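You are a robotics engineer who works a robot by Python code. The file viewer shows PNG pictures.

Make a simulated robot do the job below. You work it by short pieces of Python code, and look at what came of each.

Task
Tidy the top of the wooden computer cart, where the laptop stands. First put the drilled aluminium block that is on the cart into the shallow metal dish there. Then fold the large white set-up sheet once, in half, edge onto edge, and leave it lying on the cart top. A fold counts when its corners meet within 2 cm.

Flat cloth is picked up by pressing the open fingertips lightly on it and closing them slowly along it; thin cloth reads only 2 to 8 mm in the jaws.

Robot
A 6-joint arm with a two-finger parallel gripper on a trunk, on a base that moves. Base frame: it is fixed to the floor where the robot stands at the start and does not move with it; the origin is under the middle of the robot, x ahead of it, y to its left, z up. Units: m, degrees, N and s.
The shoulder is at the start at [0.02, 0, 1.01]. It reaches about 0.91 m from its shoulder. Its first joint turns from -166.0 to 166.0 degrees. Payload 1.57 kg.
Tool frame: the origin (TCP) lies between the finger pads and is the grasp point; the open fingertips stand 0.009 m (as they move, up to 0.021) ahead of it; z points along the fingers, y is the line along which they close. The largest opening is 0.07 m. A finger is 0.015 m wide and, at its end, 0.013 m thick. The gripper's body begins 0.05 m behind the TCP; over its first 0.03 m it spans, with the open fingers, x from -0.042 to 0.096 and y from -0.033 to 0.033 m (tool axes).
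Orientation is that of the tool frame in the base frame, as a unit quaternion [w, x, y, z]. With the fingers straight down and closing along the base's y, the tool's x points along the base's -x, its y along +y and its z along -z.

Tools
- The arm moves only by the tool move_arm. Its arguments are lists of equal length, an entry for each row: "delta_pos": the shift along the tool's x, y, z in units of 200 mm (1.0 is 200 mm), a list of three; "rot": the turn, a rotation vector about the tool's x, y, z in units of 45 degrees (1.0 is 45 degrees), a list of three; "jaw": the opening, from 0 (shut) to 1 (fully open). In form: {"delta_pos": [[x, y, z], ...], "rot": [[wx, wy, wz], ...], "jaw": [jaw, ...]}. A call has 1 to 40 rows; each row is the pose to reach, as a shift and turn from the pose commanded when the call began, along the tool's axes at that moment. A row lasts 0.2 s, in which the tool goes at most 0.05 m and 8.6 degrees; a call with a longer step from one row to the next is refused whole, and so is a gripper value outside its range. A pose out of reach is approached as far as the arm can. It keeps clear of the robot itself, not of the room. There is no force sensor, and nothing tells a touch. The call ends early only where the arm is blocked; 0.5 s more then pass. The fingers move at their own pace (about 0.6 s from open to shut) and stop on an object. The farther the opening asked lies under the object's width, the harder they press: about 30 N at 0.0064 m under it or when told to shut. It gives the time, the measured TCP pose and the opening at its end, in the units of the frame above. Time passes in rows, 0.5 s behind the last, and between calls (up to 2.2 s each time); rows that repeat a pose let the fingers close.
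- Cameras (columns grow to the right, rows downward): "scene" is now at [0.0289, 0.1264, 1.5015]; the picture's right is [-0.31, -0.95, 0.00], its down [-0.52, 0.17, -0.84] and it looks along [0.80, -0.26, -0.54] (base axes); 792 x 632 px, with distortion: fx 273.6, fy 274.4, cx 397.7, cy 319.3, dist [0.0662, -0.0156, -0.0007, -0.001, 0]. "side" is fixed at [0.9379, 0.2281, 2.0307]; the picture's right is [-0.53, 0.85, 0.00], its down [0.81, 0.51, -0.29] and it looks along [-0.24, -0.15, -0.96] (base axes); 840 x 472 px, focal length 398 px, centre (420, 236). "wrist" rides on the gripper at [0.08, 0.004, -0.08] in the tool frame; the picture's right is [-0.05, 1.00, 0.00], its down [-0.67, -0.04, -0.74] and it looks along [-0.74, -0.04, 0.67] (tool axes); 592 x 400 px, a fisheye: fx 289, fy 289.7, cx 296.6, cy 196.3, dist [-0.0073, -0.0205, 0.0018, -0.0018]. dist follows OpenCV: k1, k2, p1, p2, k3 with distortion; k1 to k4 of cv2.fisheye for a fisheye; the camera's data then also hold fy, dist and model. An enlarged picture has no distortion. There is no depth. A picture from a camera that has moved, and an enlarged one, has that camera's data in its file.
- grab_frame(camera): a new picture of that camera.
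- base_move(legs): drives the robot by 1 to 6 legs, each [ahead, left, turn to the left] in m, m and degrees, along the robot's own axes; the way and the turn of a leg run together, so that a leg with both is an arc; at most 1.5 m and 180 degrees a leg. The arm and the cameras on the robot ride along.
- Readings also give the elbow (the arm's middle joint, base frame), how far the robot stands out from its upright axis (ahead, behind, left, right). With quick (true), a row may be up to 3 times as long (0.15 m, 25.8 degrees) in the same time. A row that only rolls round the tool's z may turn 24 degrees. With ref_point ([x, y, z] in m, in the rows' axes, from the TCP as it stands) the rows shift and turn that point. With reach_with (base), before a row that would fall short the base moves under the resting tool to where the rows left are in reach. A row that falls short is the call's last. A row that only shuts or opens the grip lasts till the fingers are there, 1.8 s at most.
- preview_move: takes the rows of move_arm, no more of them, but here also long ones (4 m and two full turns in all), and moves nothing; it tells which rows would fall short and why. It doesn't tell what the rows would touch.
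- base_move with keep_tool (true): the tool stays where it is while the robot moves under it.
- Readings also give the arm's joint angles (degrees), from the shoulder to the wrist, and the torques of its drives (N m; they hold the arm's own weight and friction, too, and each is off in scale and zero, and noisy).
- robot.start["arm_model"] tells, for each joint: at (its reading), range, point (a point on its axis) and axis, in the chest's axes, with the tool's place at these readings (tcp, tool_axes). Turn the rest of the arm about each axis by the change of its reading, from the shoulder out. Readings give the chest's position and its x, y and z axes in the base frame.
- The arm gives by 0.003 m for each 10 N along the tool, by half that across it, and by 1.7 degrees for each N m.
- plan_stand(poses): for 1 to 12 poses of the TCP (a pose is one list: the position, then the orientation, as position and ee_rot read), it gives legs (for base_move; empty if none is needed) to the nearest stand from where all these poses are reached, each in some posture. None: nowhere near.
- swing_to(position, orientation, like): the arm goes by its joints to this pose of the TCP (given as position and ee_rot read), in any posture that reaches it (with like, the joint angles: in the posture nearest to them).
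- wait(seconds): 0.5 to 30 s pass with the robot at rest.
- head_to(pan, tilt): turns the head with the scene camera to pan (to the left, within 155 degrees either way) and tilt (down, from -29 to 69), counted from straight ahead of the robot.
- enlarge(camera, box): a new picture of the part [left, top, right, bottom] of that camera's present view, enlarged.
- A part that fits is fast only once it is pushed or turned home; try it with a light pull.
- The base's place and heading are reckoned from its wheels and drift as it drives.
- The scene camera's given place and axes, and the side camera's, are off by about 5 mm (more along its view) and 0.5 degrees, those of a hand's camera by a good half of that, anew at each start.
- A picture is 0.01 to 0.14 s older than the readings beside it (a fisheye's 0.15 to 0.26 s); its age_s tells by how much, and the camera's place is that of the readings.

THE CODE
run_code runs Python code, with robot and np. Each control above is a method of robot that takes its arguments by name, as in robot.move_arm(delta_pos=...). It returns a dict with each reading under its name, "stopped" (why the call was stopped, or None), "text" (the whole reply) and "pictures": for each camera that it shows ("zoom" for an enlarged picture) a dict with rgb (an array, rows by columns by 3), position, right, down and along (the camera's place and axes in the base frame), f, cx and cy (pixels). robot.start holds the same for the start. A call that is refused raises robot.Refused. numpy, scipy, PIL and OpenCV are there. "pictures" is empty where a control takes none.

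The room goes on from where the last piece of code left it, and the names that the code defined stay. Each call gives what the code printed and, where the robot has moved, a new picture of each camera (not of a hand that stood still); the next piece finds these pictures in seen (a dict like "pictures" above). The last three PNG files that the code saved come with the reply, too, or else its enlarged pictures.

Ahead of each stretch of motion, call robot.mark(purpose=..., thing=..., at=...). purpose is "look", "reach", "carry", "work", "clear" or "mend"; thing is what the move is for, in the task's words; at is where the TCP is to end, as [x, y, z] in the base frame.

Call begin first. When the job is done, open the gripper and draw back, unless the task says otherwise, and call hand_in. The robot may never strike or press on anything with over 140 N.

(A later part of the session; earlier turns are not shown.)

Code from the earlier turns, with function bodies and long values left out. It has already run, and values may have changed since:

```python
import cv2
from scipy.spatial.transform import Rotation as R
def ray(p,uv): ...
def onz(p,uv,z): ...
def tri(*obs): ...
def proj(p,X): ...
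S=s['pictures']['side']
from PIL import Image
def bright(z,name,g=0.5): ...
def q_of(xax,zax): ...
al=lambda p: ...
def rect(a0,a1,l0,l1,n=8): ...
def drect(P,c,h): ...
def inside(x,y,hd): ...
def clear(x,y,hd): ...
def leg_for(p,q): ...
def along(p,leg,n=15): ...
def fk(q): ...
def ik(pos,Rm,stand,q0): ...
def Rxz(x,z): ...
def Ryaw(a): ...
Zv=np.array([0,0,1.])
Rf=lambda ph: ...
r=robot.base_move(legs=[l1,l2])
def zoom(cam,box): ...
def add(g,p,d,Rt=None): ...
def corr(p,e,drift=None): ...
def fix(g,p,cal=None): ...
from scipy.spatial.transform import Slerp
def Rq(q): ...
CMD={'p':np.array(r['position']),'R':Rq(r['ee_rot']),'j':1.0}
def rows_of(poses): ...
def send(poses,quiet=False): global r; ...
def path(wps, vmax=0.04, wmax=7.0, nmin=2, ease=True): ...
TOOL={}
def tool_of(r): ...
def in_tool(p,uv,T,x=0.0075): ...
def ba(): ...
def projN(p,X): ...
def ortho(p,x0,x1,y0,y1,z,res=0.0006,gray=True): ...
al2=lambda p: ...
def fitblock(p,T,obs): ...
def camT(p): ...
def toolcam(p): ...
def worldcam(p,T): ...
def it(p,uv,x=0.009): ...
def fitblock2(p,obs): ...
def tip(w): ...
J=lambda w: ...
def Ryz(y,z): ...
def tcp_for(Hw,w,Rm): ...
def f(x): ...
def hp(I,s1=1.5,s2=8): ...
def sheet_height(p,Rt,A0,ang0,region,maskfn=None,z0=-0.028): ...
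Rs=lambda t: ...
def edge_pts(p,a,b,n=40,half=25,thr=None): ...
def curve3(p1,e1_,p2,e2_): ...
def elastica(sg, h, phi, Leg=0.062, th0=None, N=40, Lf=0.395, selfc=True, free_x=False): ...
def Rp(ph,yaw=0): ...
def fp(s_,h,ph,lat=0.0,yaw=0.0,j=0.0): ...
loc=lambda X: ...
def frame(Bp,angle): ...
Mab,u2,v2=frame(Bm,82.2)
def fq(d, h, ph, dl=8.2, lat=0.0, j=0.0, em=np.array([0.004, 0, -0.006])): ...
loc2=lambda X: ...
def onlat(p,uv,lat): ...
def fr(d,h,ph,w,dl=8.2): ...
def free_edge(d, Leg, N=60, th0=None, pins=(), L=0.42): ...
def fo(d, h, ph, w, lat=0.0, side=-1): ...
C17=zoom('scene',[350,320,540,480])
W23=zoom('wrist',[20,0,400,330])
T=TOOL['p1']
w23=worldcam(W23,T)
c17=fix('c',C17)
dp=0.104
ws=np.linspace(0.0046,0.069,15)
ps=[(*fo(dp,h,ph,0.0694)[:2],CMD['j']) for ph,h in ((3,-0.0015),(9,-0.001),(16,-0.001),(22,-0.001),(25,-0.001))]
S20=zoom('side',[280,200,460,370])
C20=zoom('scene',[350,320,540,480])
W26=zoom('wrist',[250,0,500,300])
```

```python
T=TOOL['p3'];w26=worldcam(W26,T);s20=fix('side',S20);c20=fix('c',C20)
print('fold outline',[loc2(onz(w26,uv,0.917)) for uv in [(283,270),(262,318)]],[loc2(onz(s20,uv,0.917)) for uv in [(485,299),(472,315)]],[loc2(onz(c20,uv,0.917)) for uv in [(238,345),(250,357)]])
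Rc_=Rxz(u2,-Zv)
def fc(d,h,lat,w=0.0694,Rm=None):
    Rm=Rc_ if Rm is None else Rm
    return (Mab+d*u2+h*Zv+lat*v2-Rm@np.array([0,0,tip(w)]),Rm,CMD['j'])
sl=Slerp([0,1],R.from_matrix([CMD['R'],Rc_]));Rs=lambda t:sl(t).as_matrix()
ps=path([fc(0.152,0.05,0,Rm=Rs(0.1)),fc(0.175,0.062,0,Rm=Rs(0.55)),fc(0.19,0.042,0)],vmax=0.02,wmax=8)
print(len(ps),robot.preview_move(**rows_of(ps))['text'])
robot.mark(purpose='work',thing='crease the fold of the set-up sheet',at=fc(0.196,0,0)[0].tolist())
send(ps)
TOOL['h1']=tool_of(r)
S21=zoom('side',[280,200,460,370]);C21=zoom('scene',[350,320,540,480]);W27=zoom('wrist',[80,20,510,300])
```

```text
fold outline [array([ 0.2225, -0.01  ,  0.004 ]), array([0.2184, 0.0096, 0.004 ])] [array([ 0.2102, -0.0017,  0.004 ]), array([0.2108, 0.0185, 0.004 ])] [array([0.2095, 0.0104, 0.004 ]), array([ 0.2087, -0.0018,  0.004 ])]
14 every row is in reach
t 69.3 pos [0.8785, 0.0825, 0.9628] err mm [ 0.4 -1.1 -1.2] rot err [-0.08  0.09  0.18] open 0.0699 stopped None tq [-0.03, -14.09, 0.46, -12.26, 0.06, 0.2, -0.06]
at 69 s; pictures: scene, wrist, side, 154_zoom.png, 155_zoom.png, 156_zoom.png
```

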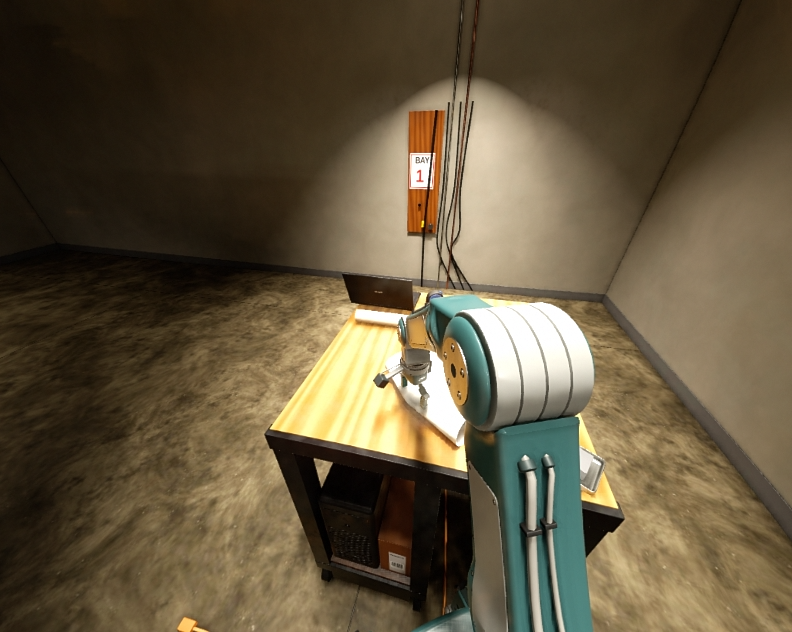

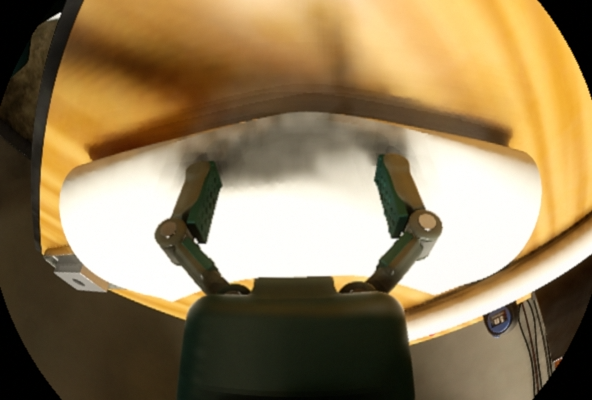

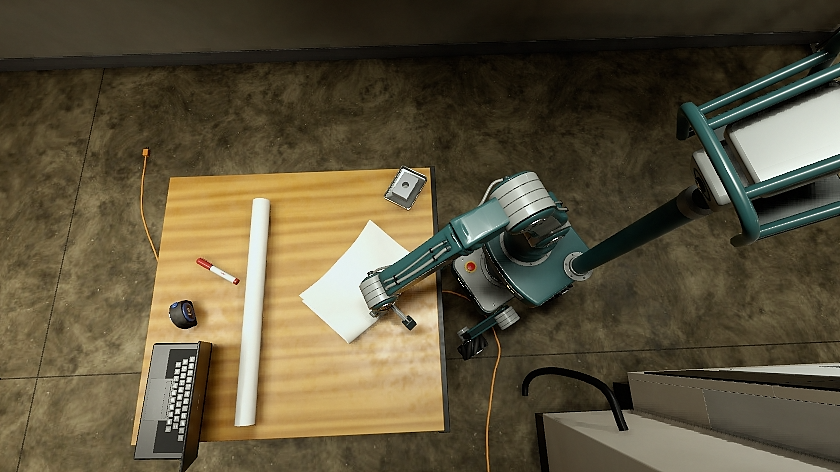

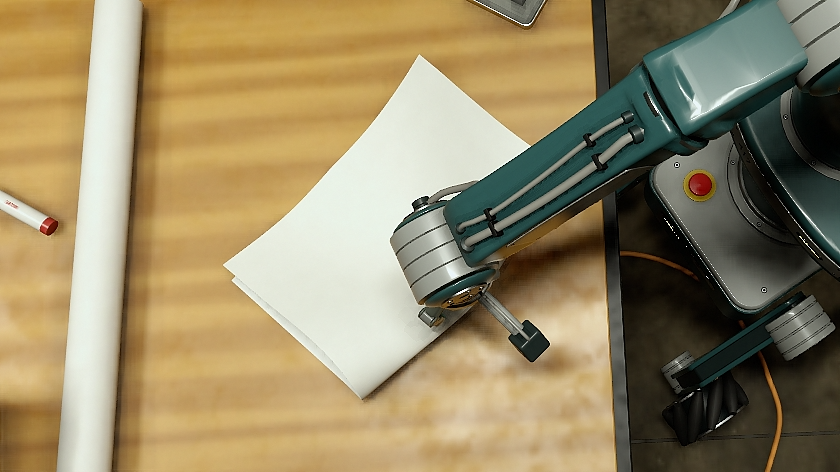

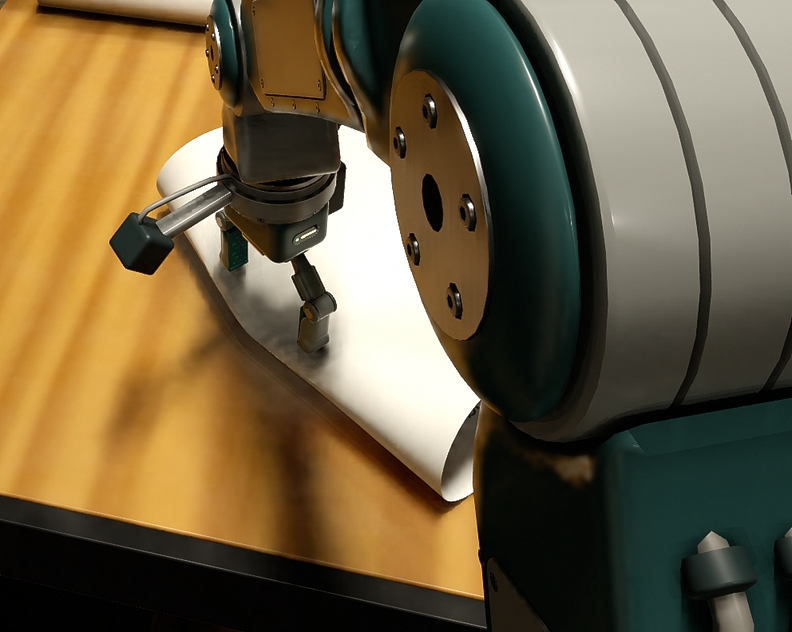

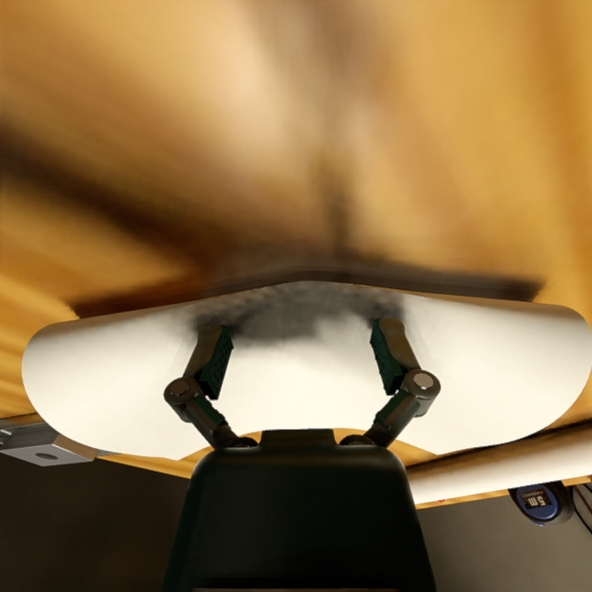

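```python
T=TOOL['h1'];w27=worldcam(W27,T);c21=fix('c',C21);s21=fix('side',S21)
X,e=tri((w27,(313,281)),(c21,(246,335)));print('apex',loc2(X),e)
print('B',loc2(onz(s21,(231,279),0.913)),'C',[loc2(x) for x in [tri((s21,(222.5,265)),(w27,(443,455)))[0]]],'D',loc2(tri((s21,(419,54)),(w27,(181,459)))[0]))
ps=[fc(0.191,0.03,0),fc(0.193,0.018,0),fc(0.195,0.008,0),fc(0.196,0.002,0),fc(0.196,-0.0035,0)]
robot.mark(purpose='work',thing='crease the fold of the set-up sheet',at=ps[-1][0].tolist())
send(ps)
TOOL['c1']=tool_of(r)
S22=zoom('side',[280,200,460,370]);C22=zoom('scene',[350,320,540,480]);W28=zoom('wrist',[30,60,560,340])
```

```text
apex [0.2044 0.0075 0.0151] [0.0019162110528668905, 0.0019162110528668298]
B [0.0015 0.1485 0.    ] C [array([-0.0046,  0.1422,  0.0309])] D [-0.0064 -0.1446  0.0291]
t 70.5 pos [0.8779, 0.0901, 0.9237] err mm [-1.   0.6  5.2] rot err [-0.16  0.01  0.18] open 0.0702 stopped None tq [-0.34, -6.93, 0.68, -6.06, -0.18, -0.53, 0.02]
at 71 s; pictures: scene, wrist, side, 159_zoom.png, 160_zoom.png, 161_zoom.png
```

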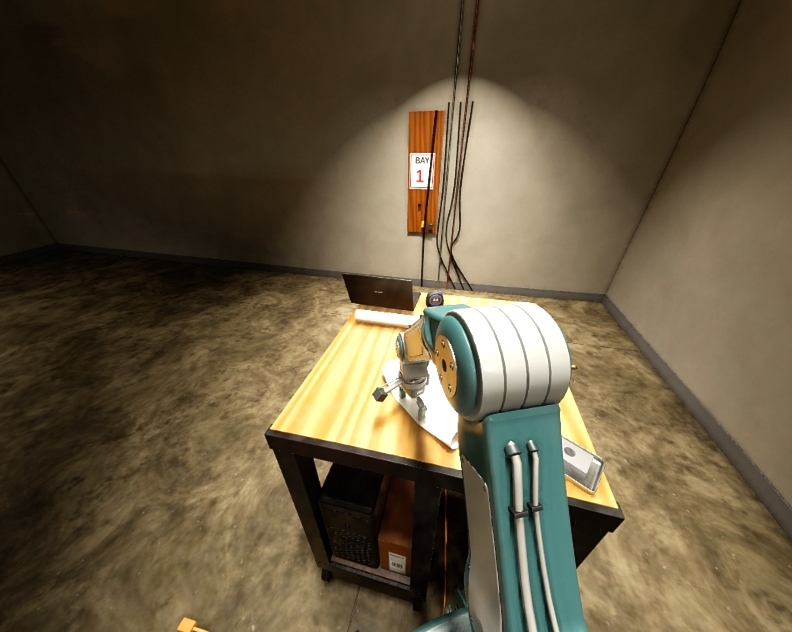

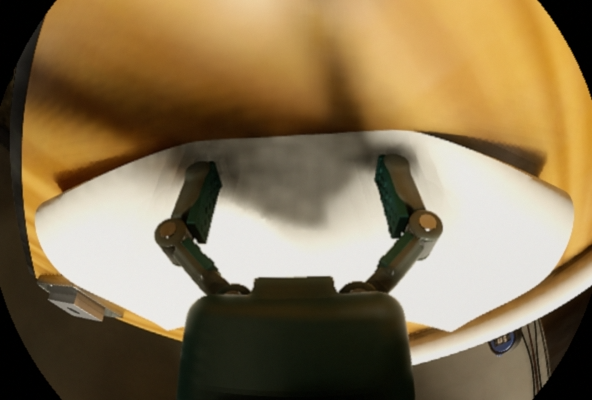

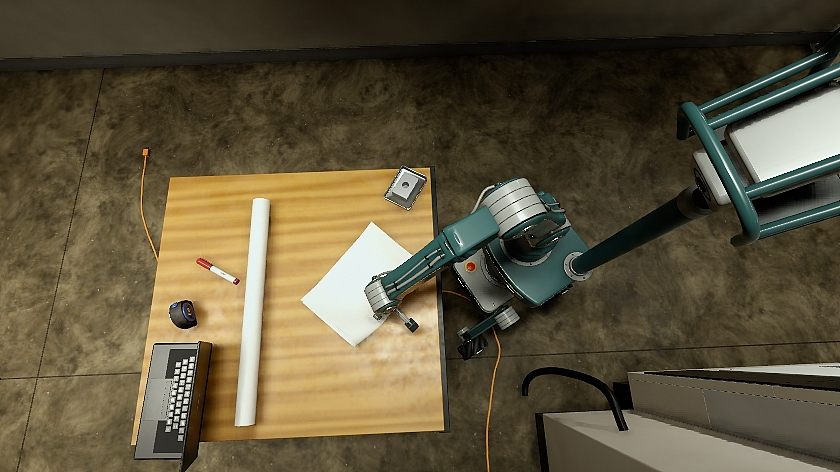

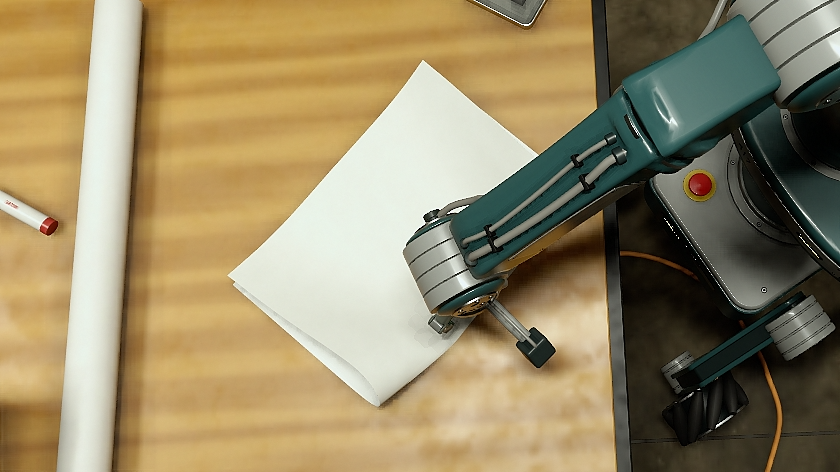

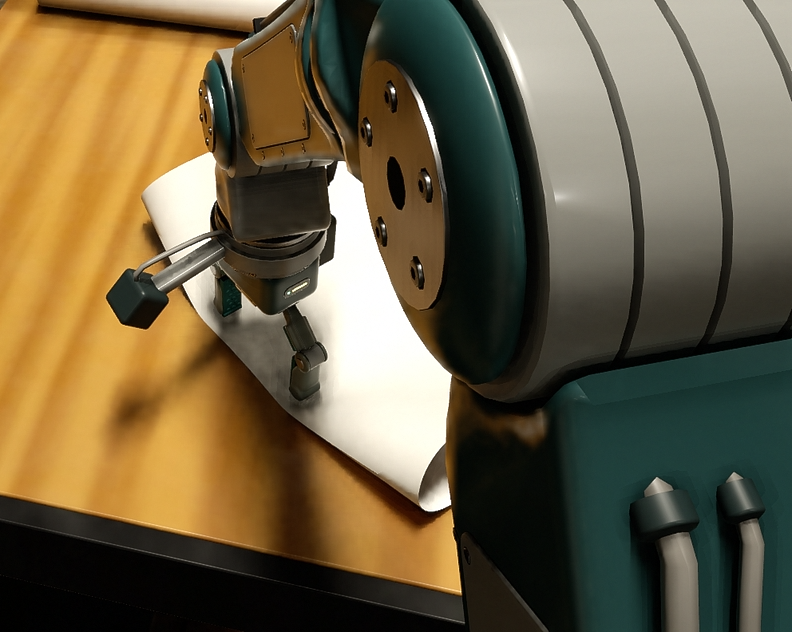

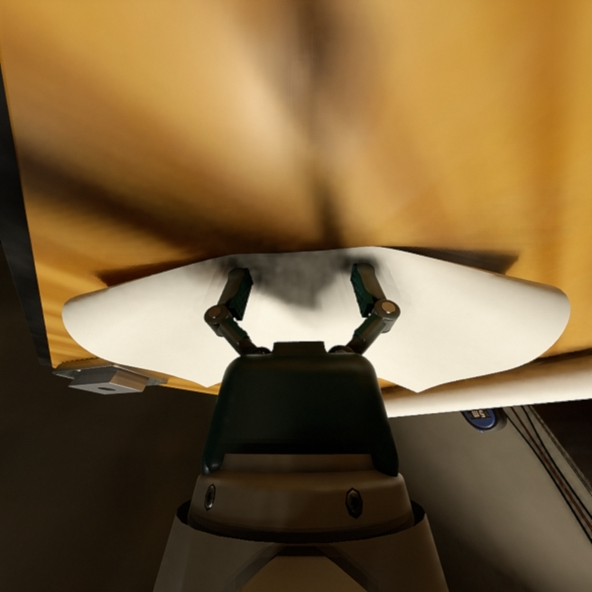

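```python
T=TOOL['c1'];w28=worldcam(W28,T);c22=fix('c',C22);s22=fix('side',S22)
print('fold',[loc2(onz(w28,uv,0.9155)) for uv in [(235,255),(300,250),(365,246)]],[loc2(onz(c22,uv,0.9155)) for uv in [(215,330),(285,410)]])
print('B',loc2(onz(s22,(233.5,285),0.913)),'C',loc2(tri((s22,(228,275.5)),(w28,(418,393)))[0]),'D',loc2(tri((s22,(422,59.5)),(w28,(207,387)))[0]))
print('D end',np.array([loc2(onlat(w28,uv,-0.147)) for uv in [(105,286),(75,298),(63,310),(66,330),(85,350),(130,366),(207,387)]]))
print('C end',np.array([loc2(onlat(w28,uv,0.147)) for uv in [(530,281),(560,289),(570,303),(563,330),(535,360),(480,377),(418,393)]]))
print('D end scene',np.array([loc2(onlat(c22,uv,-0.147)) for uv in [(446,443),(428,468),(419,495),(422,508),(433,512),(450,505)]]))
```

```text
fold [array([ 0.2154, -0.041 ,  0.0025]), array([ 0.217 , -0.0005,  0.0025]), array([0.2179, 0.0381, 0.0025])] [array([0.2145, 0.0302, 0.0025]), array([ 0.2141, -0.0456,  0.0025])]
B [0.0077 0.1512 0.    ] C [0.0083 0.1442 0.0378] D [ 0.0004 -0.1456  0.0255]
D end [[ 0.1918 -0.147   0.0019]
 [ 0.1994 -0.147   0.0195]
 [ 0.1991 -0.147   0.0286]
 [ 0.19   -0.147   0.0373]
 [ 0.173  -0.147   0.0428]
 [ 0.1354 -0.147   0.0407]
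 [ 0.0017 -0.147   0.0257]]
C end [[0.1916 0.147  0.0113]
 [0.1983 0.147  0.0242]
 [0.196  0.147  0.0324]
 [0.1834 0.147  0.042 ]
 [0.1589 0.147  0.0499]
 [0.1115 0.147  0.0469]
 [0.0022 0.147  0.0366]]
D end scene [[ 0.1862 -0.147   0.0654]
 [ 0.1976 -0.147   0.053 ]
 [ 0.2014 -0.147   0.0321]
 [ 0.1971 -0.147   0.0164]
 [ 0.1869 -0.147   0.0036]
 [ 0.1728 -0.147  -0.0022]]
at 71 s; pictures: none, as the robot has not moved
```

```python
ps=path([fc(0.196,0.03,0.006),fc(0.194,0.06,0.05),fc(0.193,0.06,0.085),fc(0.193,0.047,0.091)],vmax=0.028)
ps+=[fc(0.194,0.034,0.091),fc(0.195,0.021,0.091),fc(0.197,0.01,0.091),fc(0.198,0.002,0.091),fc(0.198,-0.0035,0.091)]
robot.mark(purpose='work',thing='crease the fold of the set-up sheet',at=ps[-1][0].tolist())
send(ps)
TOOL['c2']=tool_of(r)
S23=zoom('side',[280,200,460,370]);C23=zoom('scene',[350,320,540,480]);W29=zoom('wrist',[30,60,560,340])
```

```text
t 73.1 pos [0.9695, 0.0778, 0.9249] err mm [ 0.2 -1.3  6.4] rot err [-0.24  0.1   0.18] open 0.0702 stopped None tq [-1.41, -10.23, 0.58, -7.41, 0.28, -0.73, 0.07]
at 73 s; pictures: scene, wrist, side, 164_zoom.png, 165_zoom.png, 166_zoom.png
```

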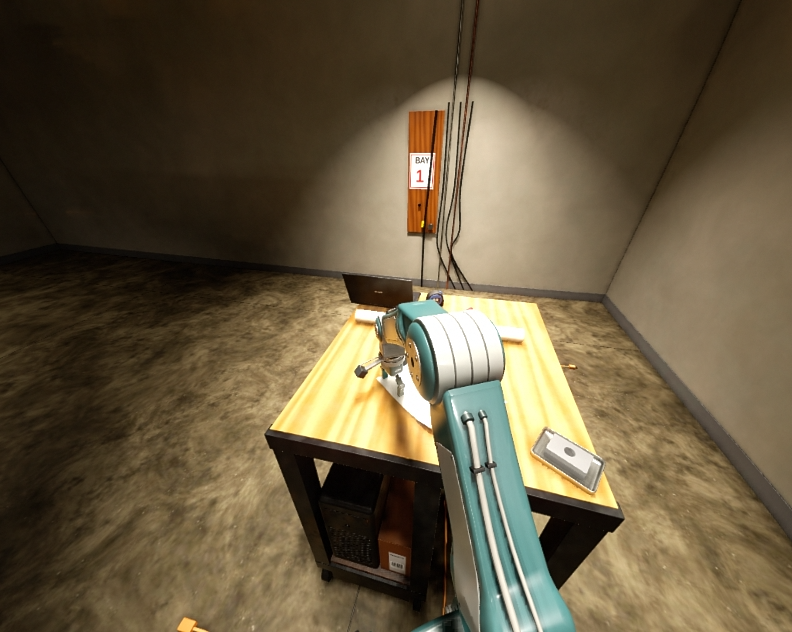

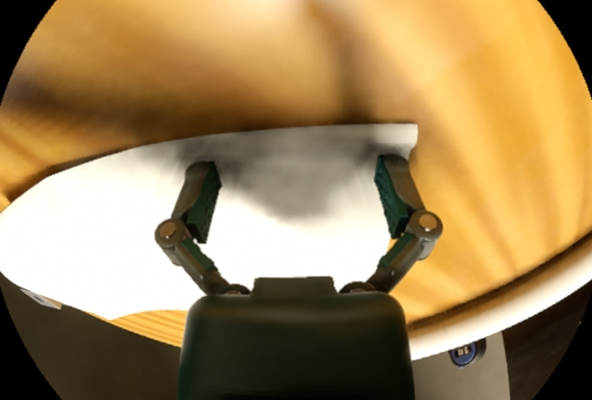

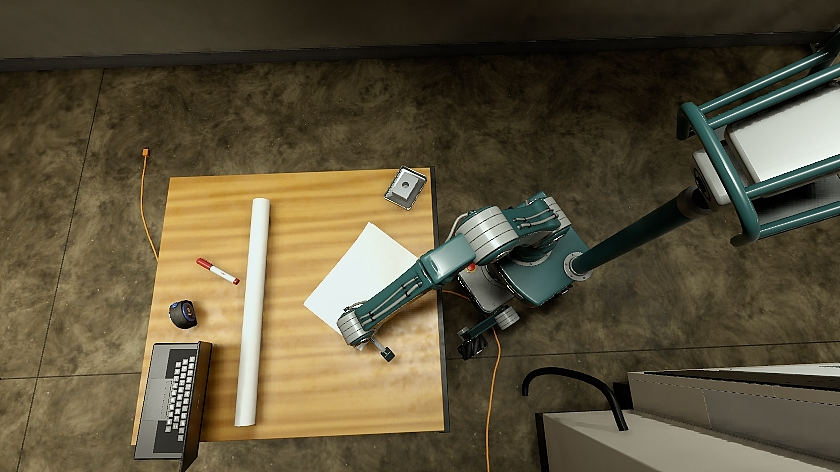

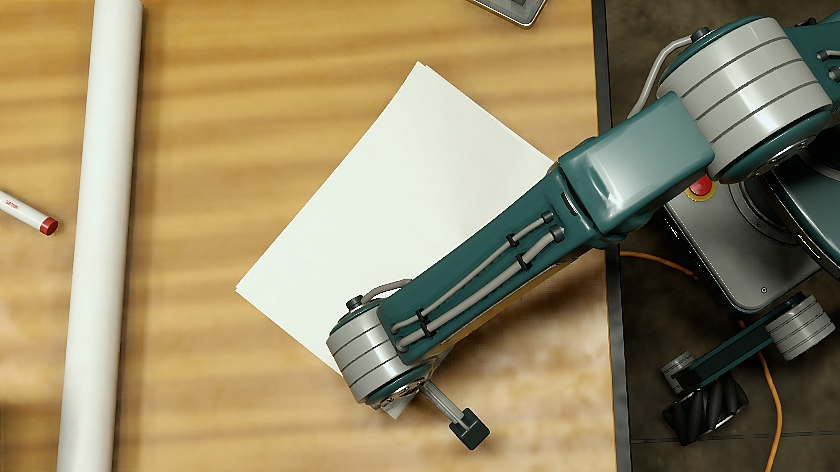

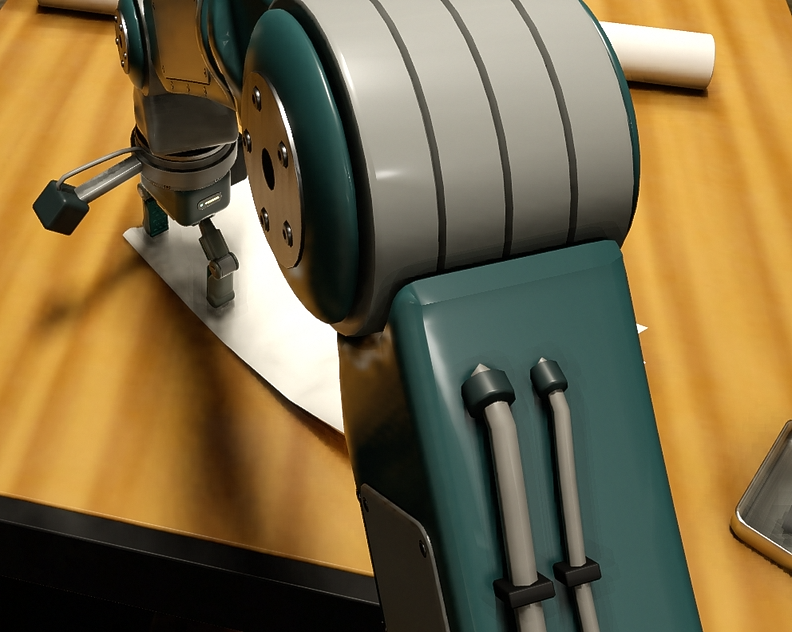

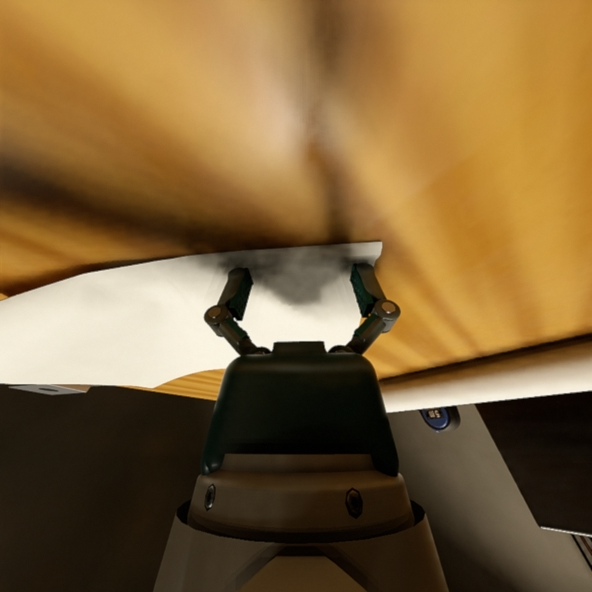

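```python
T=TOOL['c2'];w29=worldcam(W29,T);c23=fix('c',C23);s23=fix('side',S23)
print('fold',[loc2(onz(w29,uv,0.9155)) for uv in [(235,251),(300,246),(381,242)]],[loc2(onz(c23,uv,0.9155)) for uv in [(123,236),(200,323),(280,392)]],loc2(onz(s23,(395,420),0.9155)))
Bq=onz(s23,(234.5,290),0.914);Aq=onz(s23,(428,66),0.913);print('B',loc2(Bq),'A',loc2(Aq),'D',loc2(tri((s23,(418.5,61)),(c23,(649,327)))[0]),'A scene',loc2(onz(c23,(647,362),0.913)))
print(np.degrees(np.arctan2(*(Bq-Aq)[[1,0]]))+90)
```

```text
fold [array([0.2177, 0.0518, 0.0025]), array([0.2193, 0.092 , 0.0025]), array([0.2197, 0.1397, 0.0025])] [array([0.2208, 0.1397, 0.0025]), array([0.2194, 0.0407, 0.0025]), array([ 0.2086, -0.0333,  0.0025])] [0.2203 0.1419 0.0025]
B [0.0123 0.154  0.001 ] A [ 0.0012 -0.1469  0.    ] D [-0.0027 -0.1408  0.0262] A scene [-0.002  -0.1475  0.    ]
84.31510395273524
at 73 s; pictures: none, as the robot has not moved
```

```python
p_=CMD['p'].copy();R_=CMD['R']
Mab,u2,v2=frame(Bq-0.002*v2,84.2);Rc_=Rxz(u2,-Zv)
ps=path([(p_+[-0.004,0,0.03],R_,CMD['j']),fc(0.19,0.052,0.02),fc(0.189,0.062,-0.06),fc(0.189,0.059,-0.086),fc(0.189,0.047,-0.09)],vmax=0.034)
ps+=[fc(0.19,0.034,-0.09),fc(0.191,0.021,-0.09),fc(0.193,0.01,-0.09),fc(0.194,0.002,-0.09),fc(0.194,-0.0035,-0.09)]
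robot.mark(purpose='work',thing='crease the fold of the set-up sheet',at=ps[-1][0].tolist())
send(ps)
TOOL['c3']=tool_of(r)
S24=zoom('side',[280,200,460,370]);C24=zoom('scene',[350,320,540,480]);W30=zoom('wrist',[30,60,560,340])
```

```text
t 76.3 pos [0.7881, 0.1039, 0.9246] err mm [ 1.3 -0.1  6.1] rot err [0.08 0.08 0.05] open 0.0702 stopped None tq [-0.86, -5.91, 0.82, -5.28, 0.11, 0.4, 0.01]
at 76 s; pictures: scene, wrist, side, 169_zoom.png, 170_zoom.png, 171_zoom.png
```

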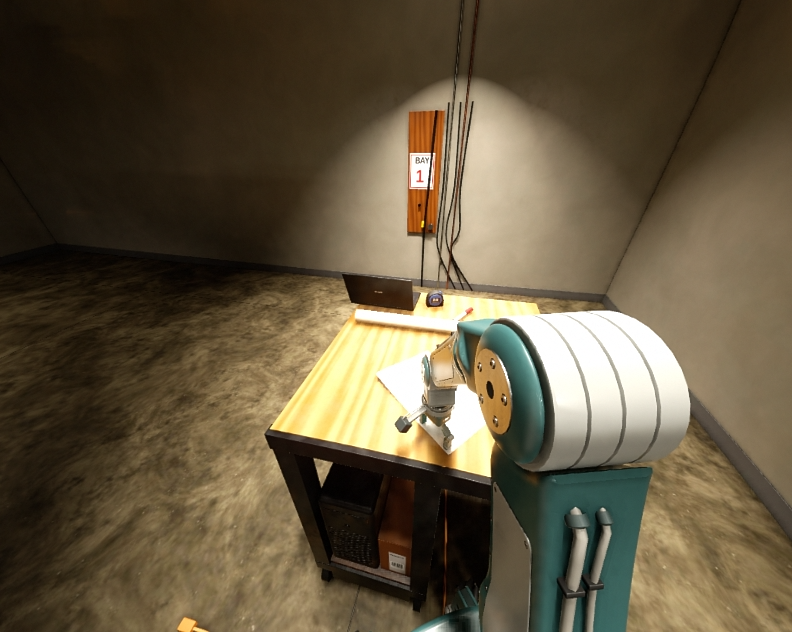

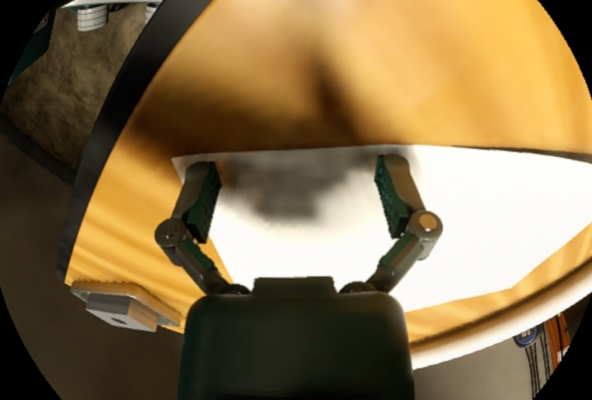

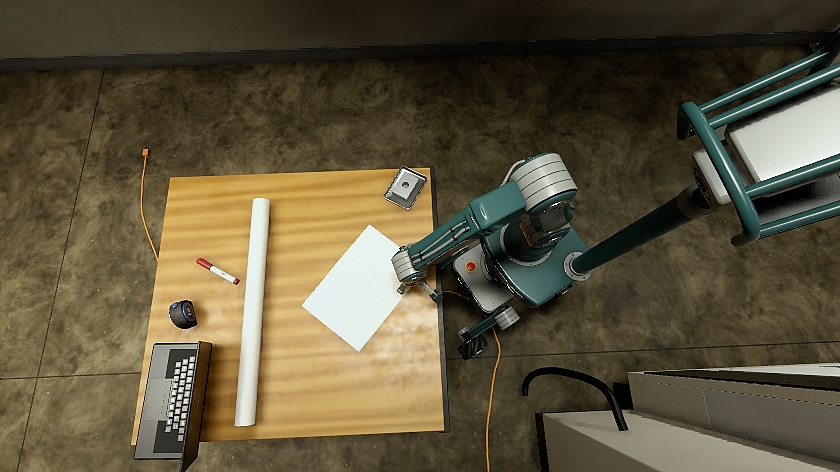

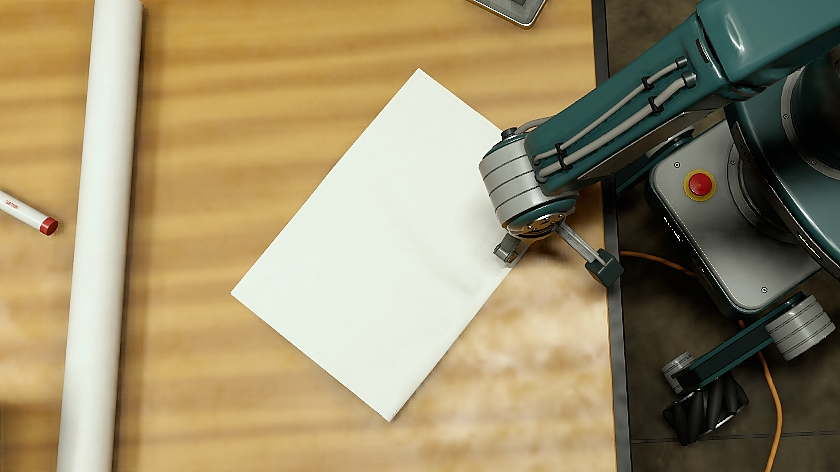

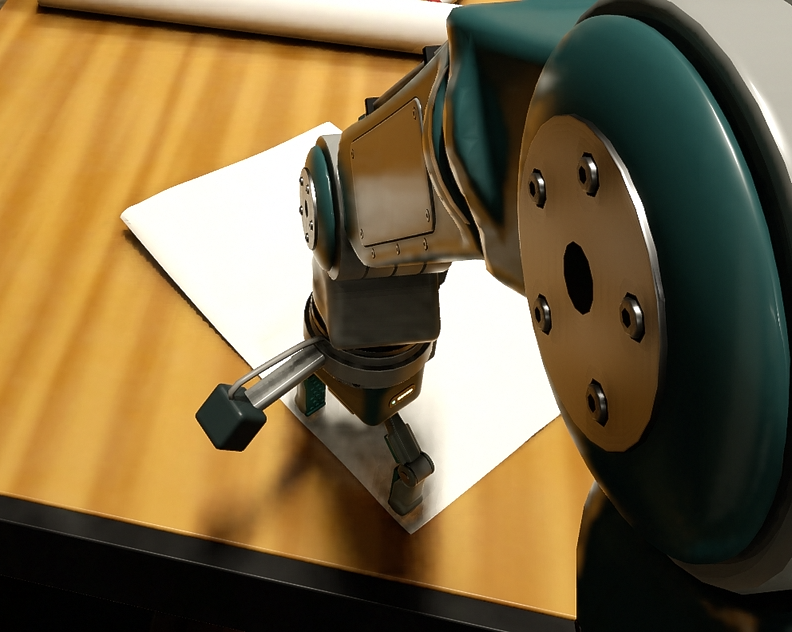

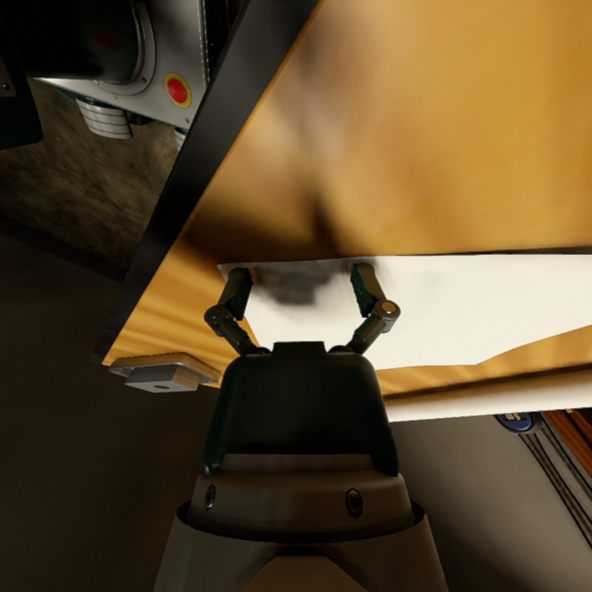

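```python
p_=CMD['p'].copy();R_=CMD['R'];end=np.array([0.80,0.27,1.07])
ps=[(p_+[0,0,0.008],R_,CMD['j'])]
CM=dict(CMD);CMD['p']=ps[0][0];ps+=path([(p_+[0,0.004,0.05],R_,CMD['j']),(end,R_,1.0)],vmax=0.04);CMD.update(CM)
ps=[(a,b,1.0) for a,b,_ in ps]
print(robot.preview_move(**rows_of(ps))['text'])
robot.mark(purpose='clear',thing='set-up sheet',at=end.tolist())
send(ps)
TOOL['end']=tool_of(r)
S25=zoom('side',[280,200,460,370]);C25=zoom('scene',[360,330,540,480]);W31=zoom('wrist',[120,60,480,300])
```

```text
every row is in reach
t 78.6 pos [0.8023, 0.2718, 1.0677] err mm [ 2.3  1.8 -2.3] rot err [0.02 0.32 0.12] open 0.0698 stopped None tq [0.25, -5.48, 0.66, -12.77, 0.03, 0.21, -0.05]
at 79 s; pictures: scene, wrist, side, 175_zoom.png, 176_zoom.png, 177_zoom.png
```

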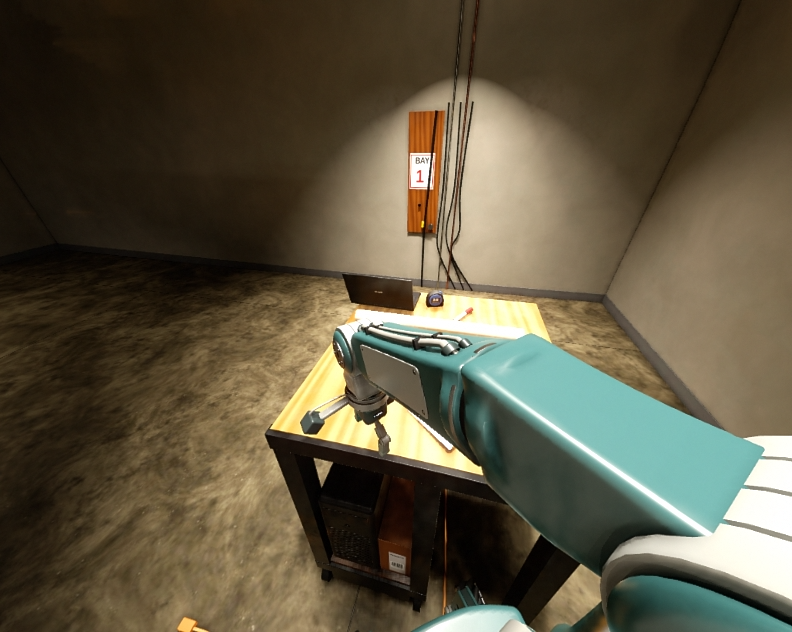

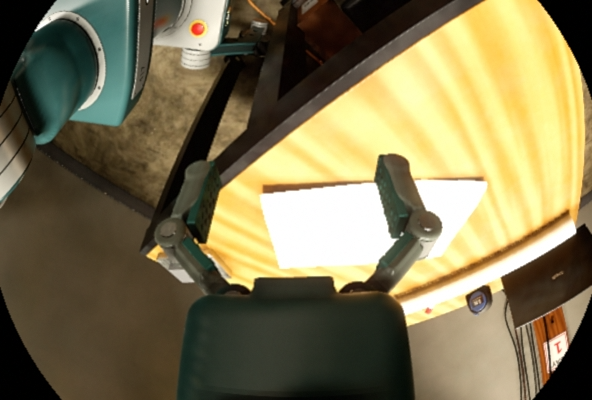

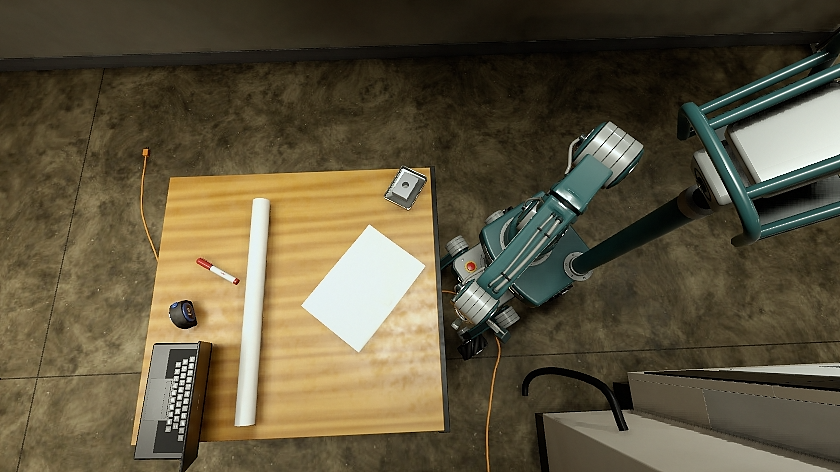

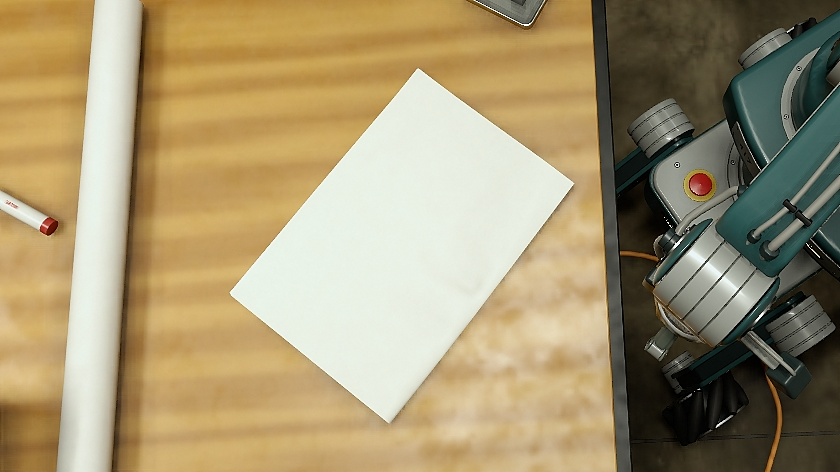

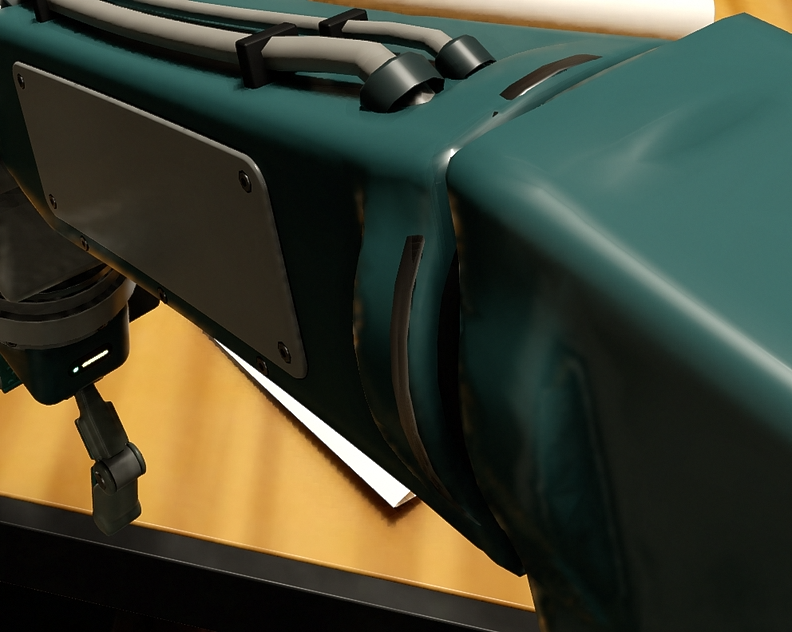

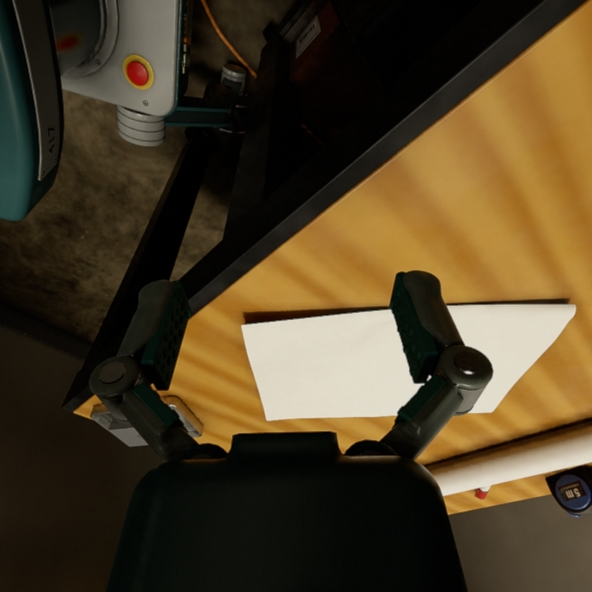

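```python
T=TOOL['end'];w31=worldcam(W31,T);s25=fix('side',S25)
for k,(a,b) in {'D':((418,68),(267,420)),'C':((230,293),(492,412)),'fold near':((574,183),(242,325)),'fold far':((389,423),(576,306))}.items():
    X,e=tri((s25,a),(w31,b));print(k,loc2(X),round(e[0],4))
Za=zoom('side',[355,215,390,245]);Zb=zoom('side',[292,290,327,320]);Zc=zoom('wrist',[255,235,315,285]);Zd=zoom('wrist',[400,225,460,275]);Ze=zoom('side',[375,158,440,218])
def crop(z,c,h=150): 
    im=z['rgb'];return cv2.resize(im[max(0,c[1]-h):c[1]+h,max(0,c[0]-h):c[0]+h],(400,400))
Image.fromarray(np.vstack([np.hstack([crop(Za,(380,170)),crop(Zb,(300,240))]),np.hstack([crop(Zc,(280,330),200),crop(Zd,(300,330),200)])])).save('a.png')
Image.fromarray(Ze['rgb']).save('b.png')
now=robot.grab_frame(camera='side')['pictures']['side']['rgb']
Image.fromarray(np.clip(np.abs(now.astype(int)-S['rgb'])*3,0,255).astype(np.uint8)).save('c.png')
```

```text
D [-0.0079 -0.1416 -0.0012] 0.0009
C [-0.0024  0.1567 -0.0033] 0.001
fold near [ 0.2011 -0.1439  0.0125] 0.0008
fold far [0.2065 0.1514 0.0074] 0.0006
at 79 s; pictures: a.png, b.png, c.png
```

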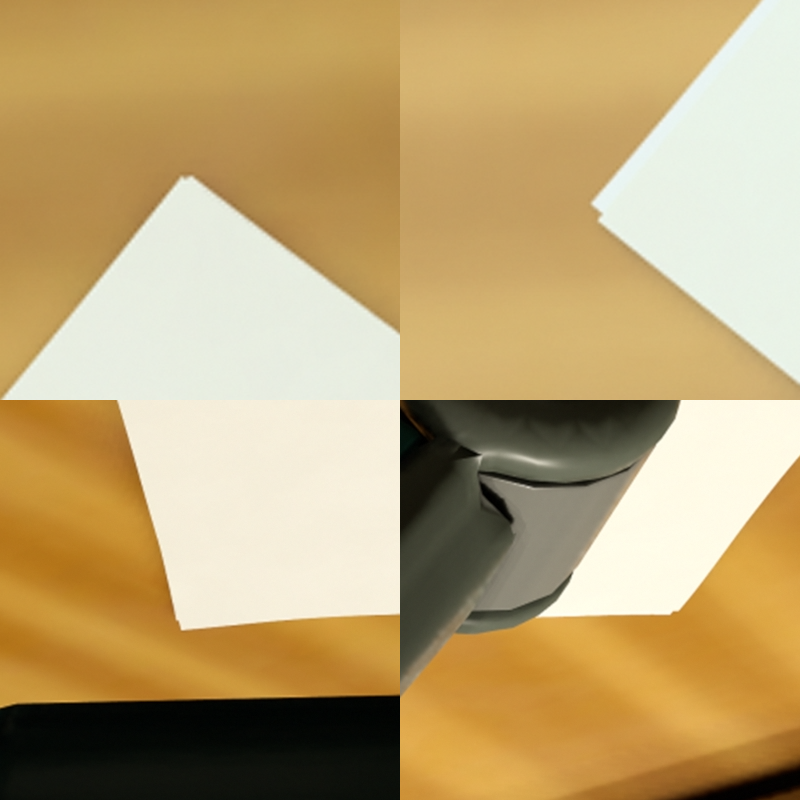

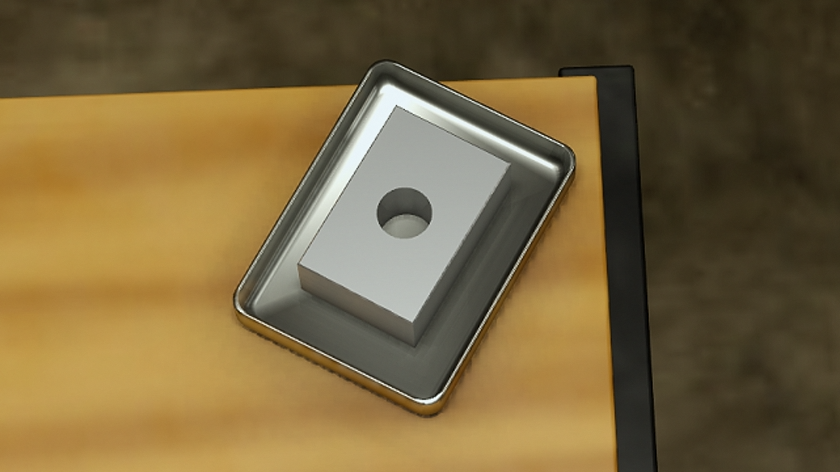

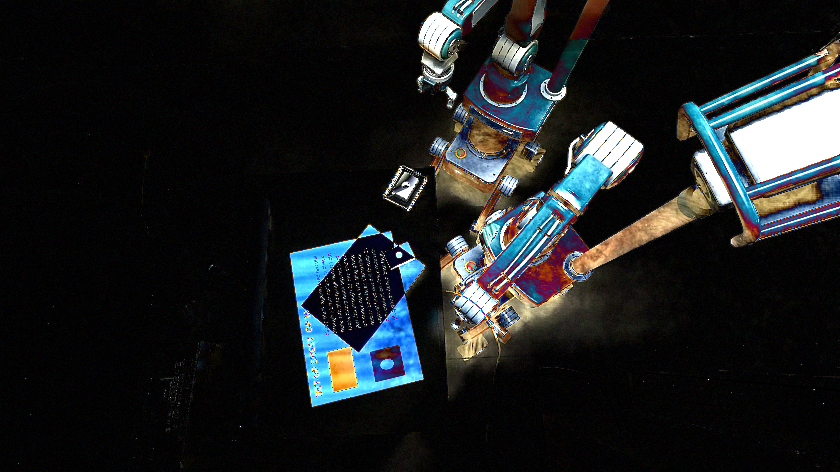

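Request:
hand_in()

```text
Handed in.
```

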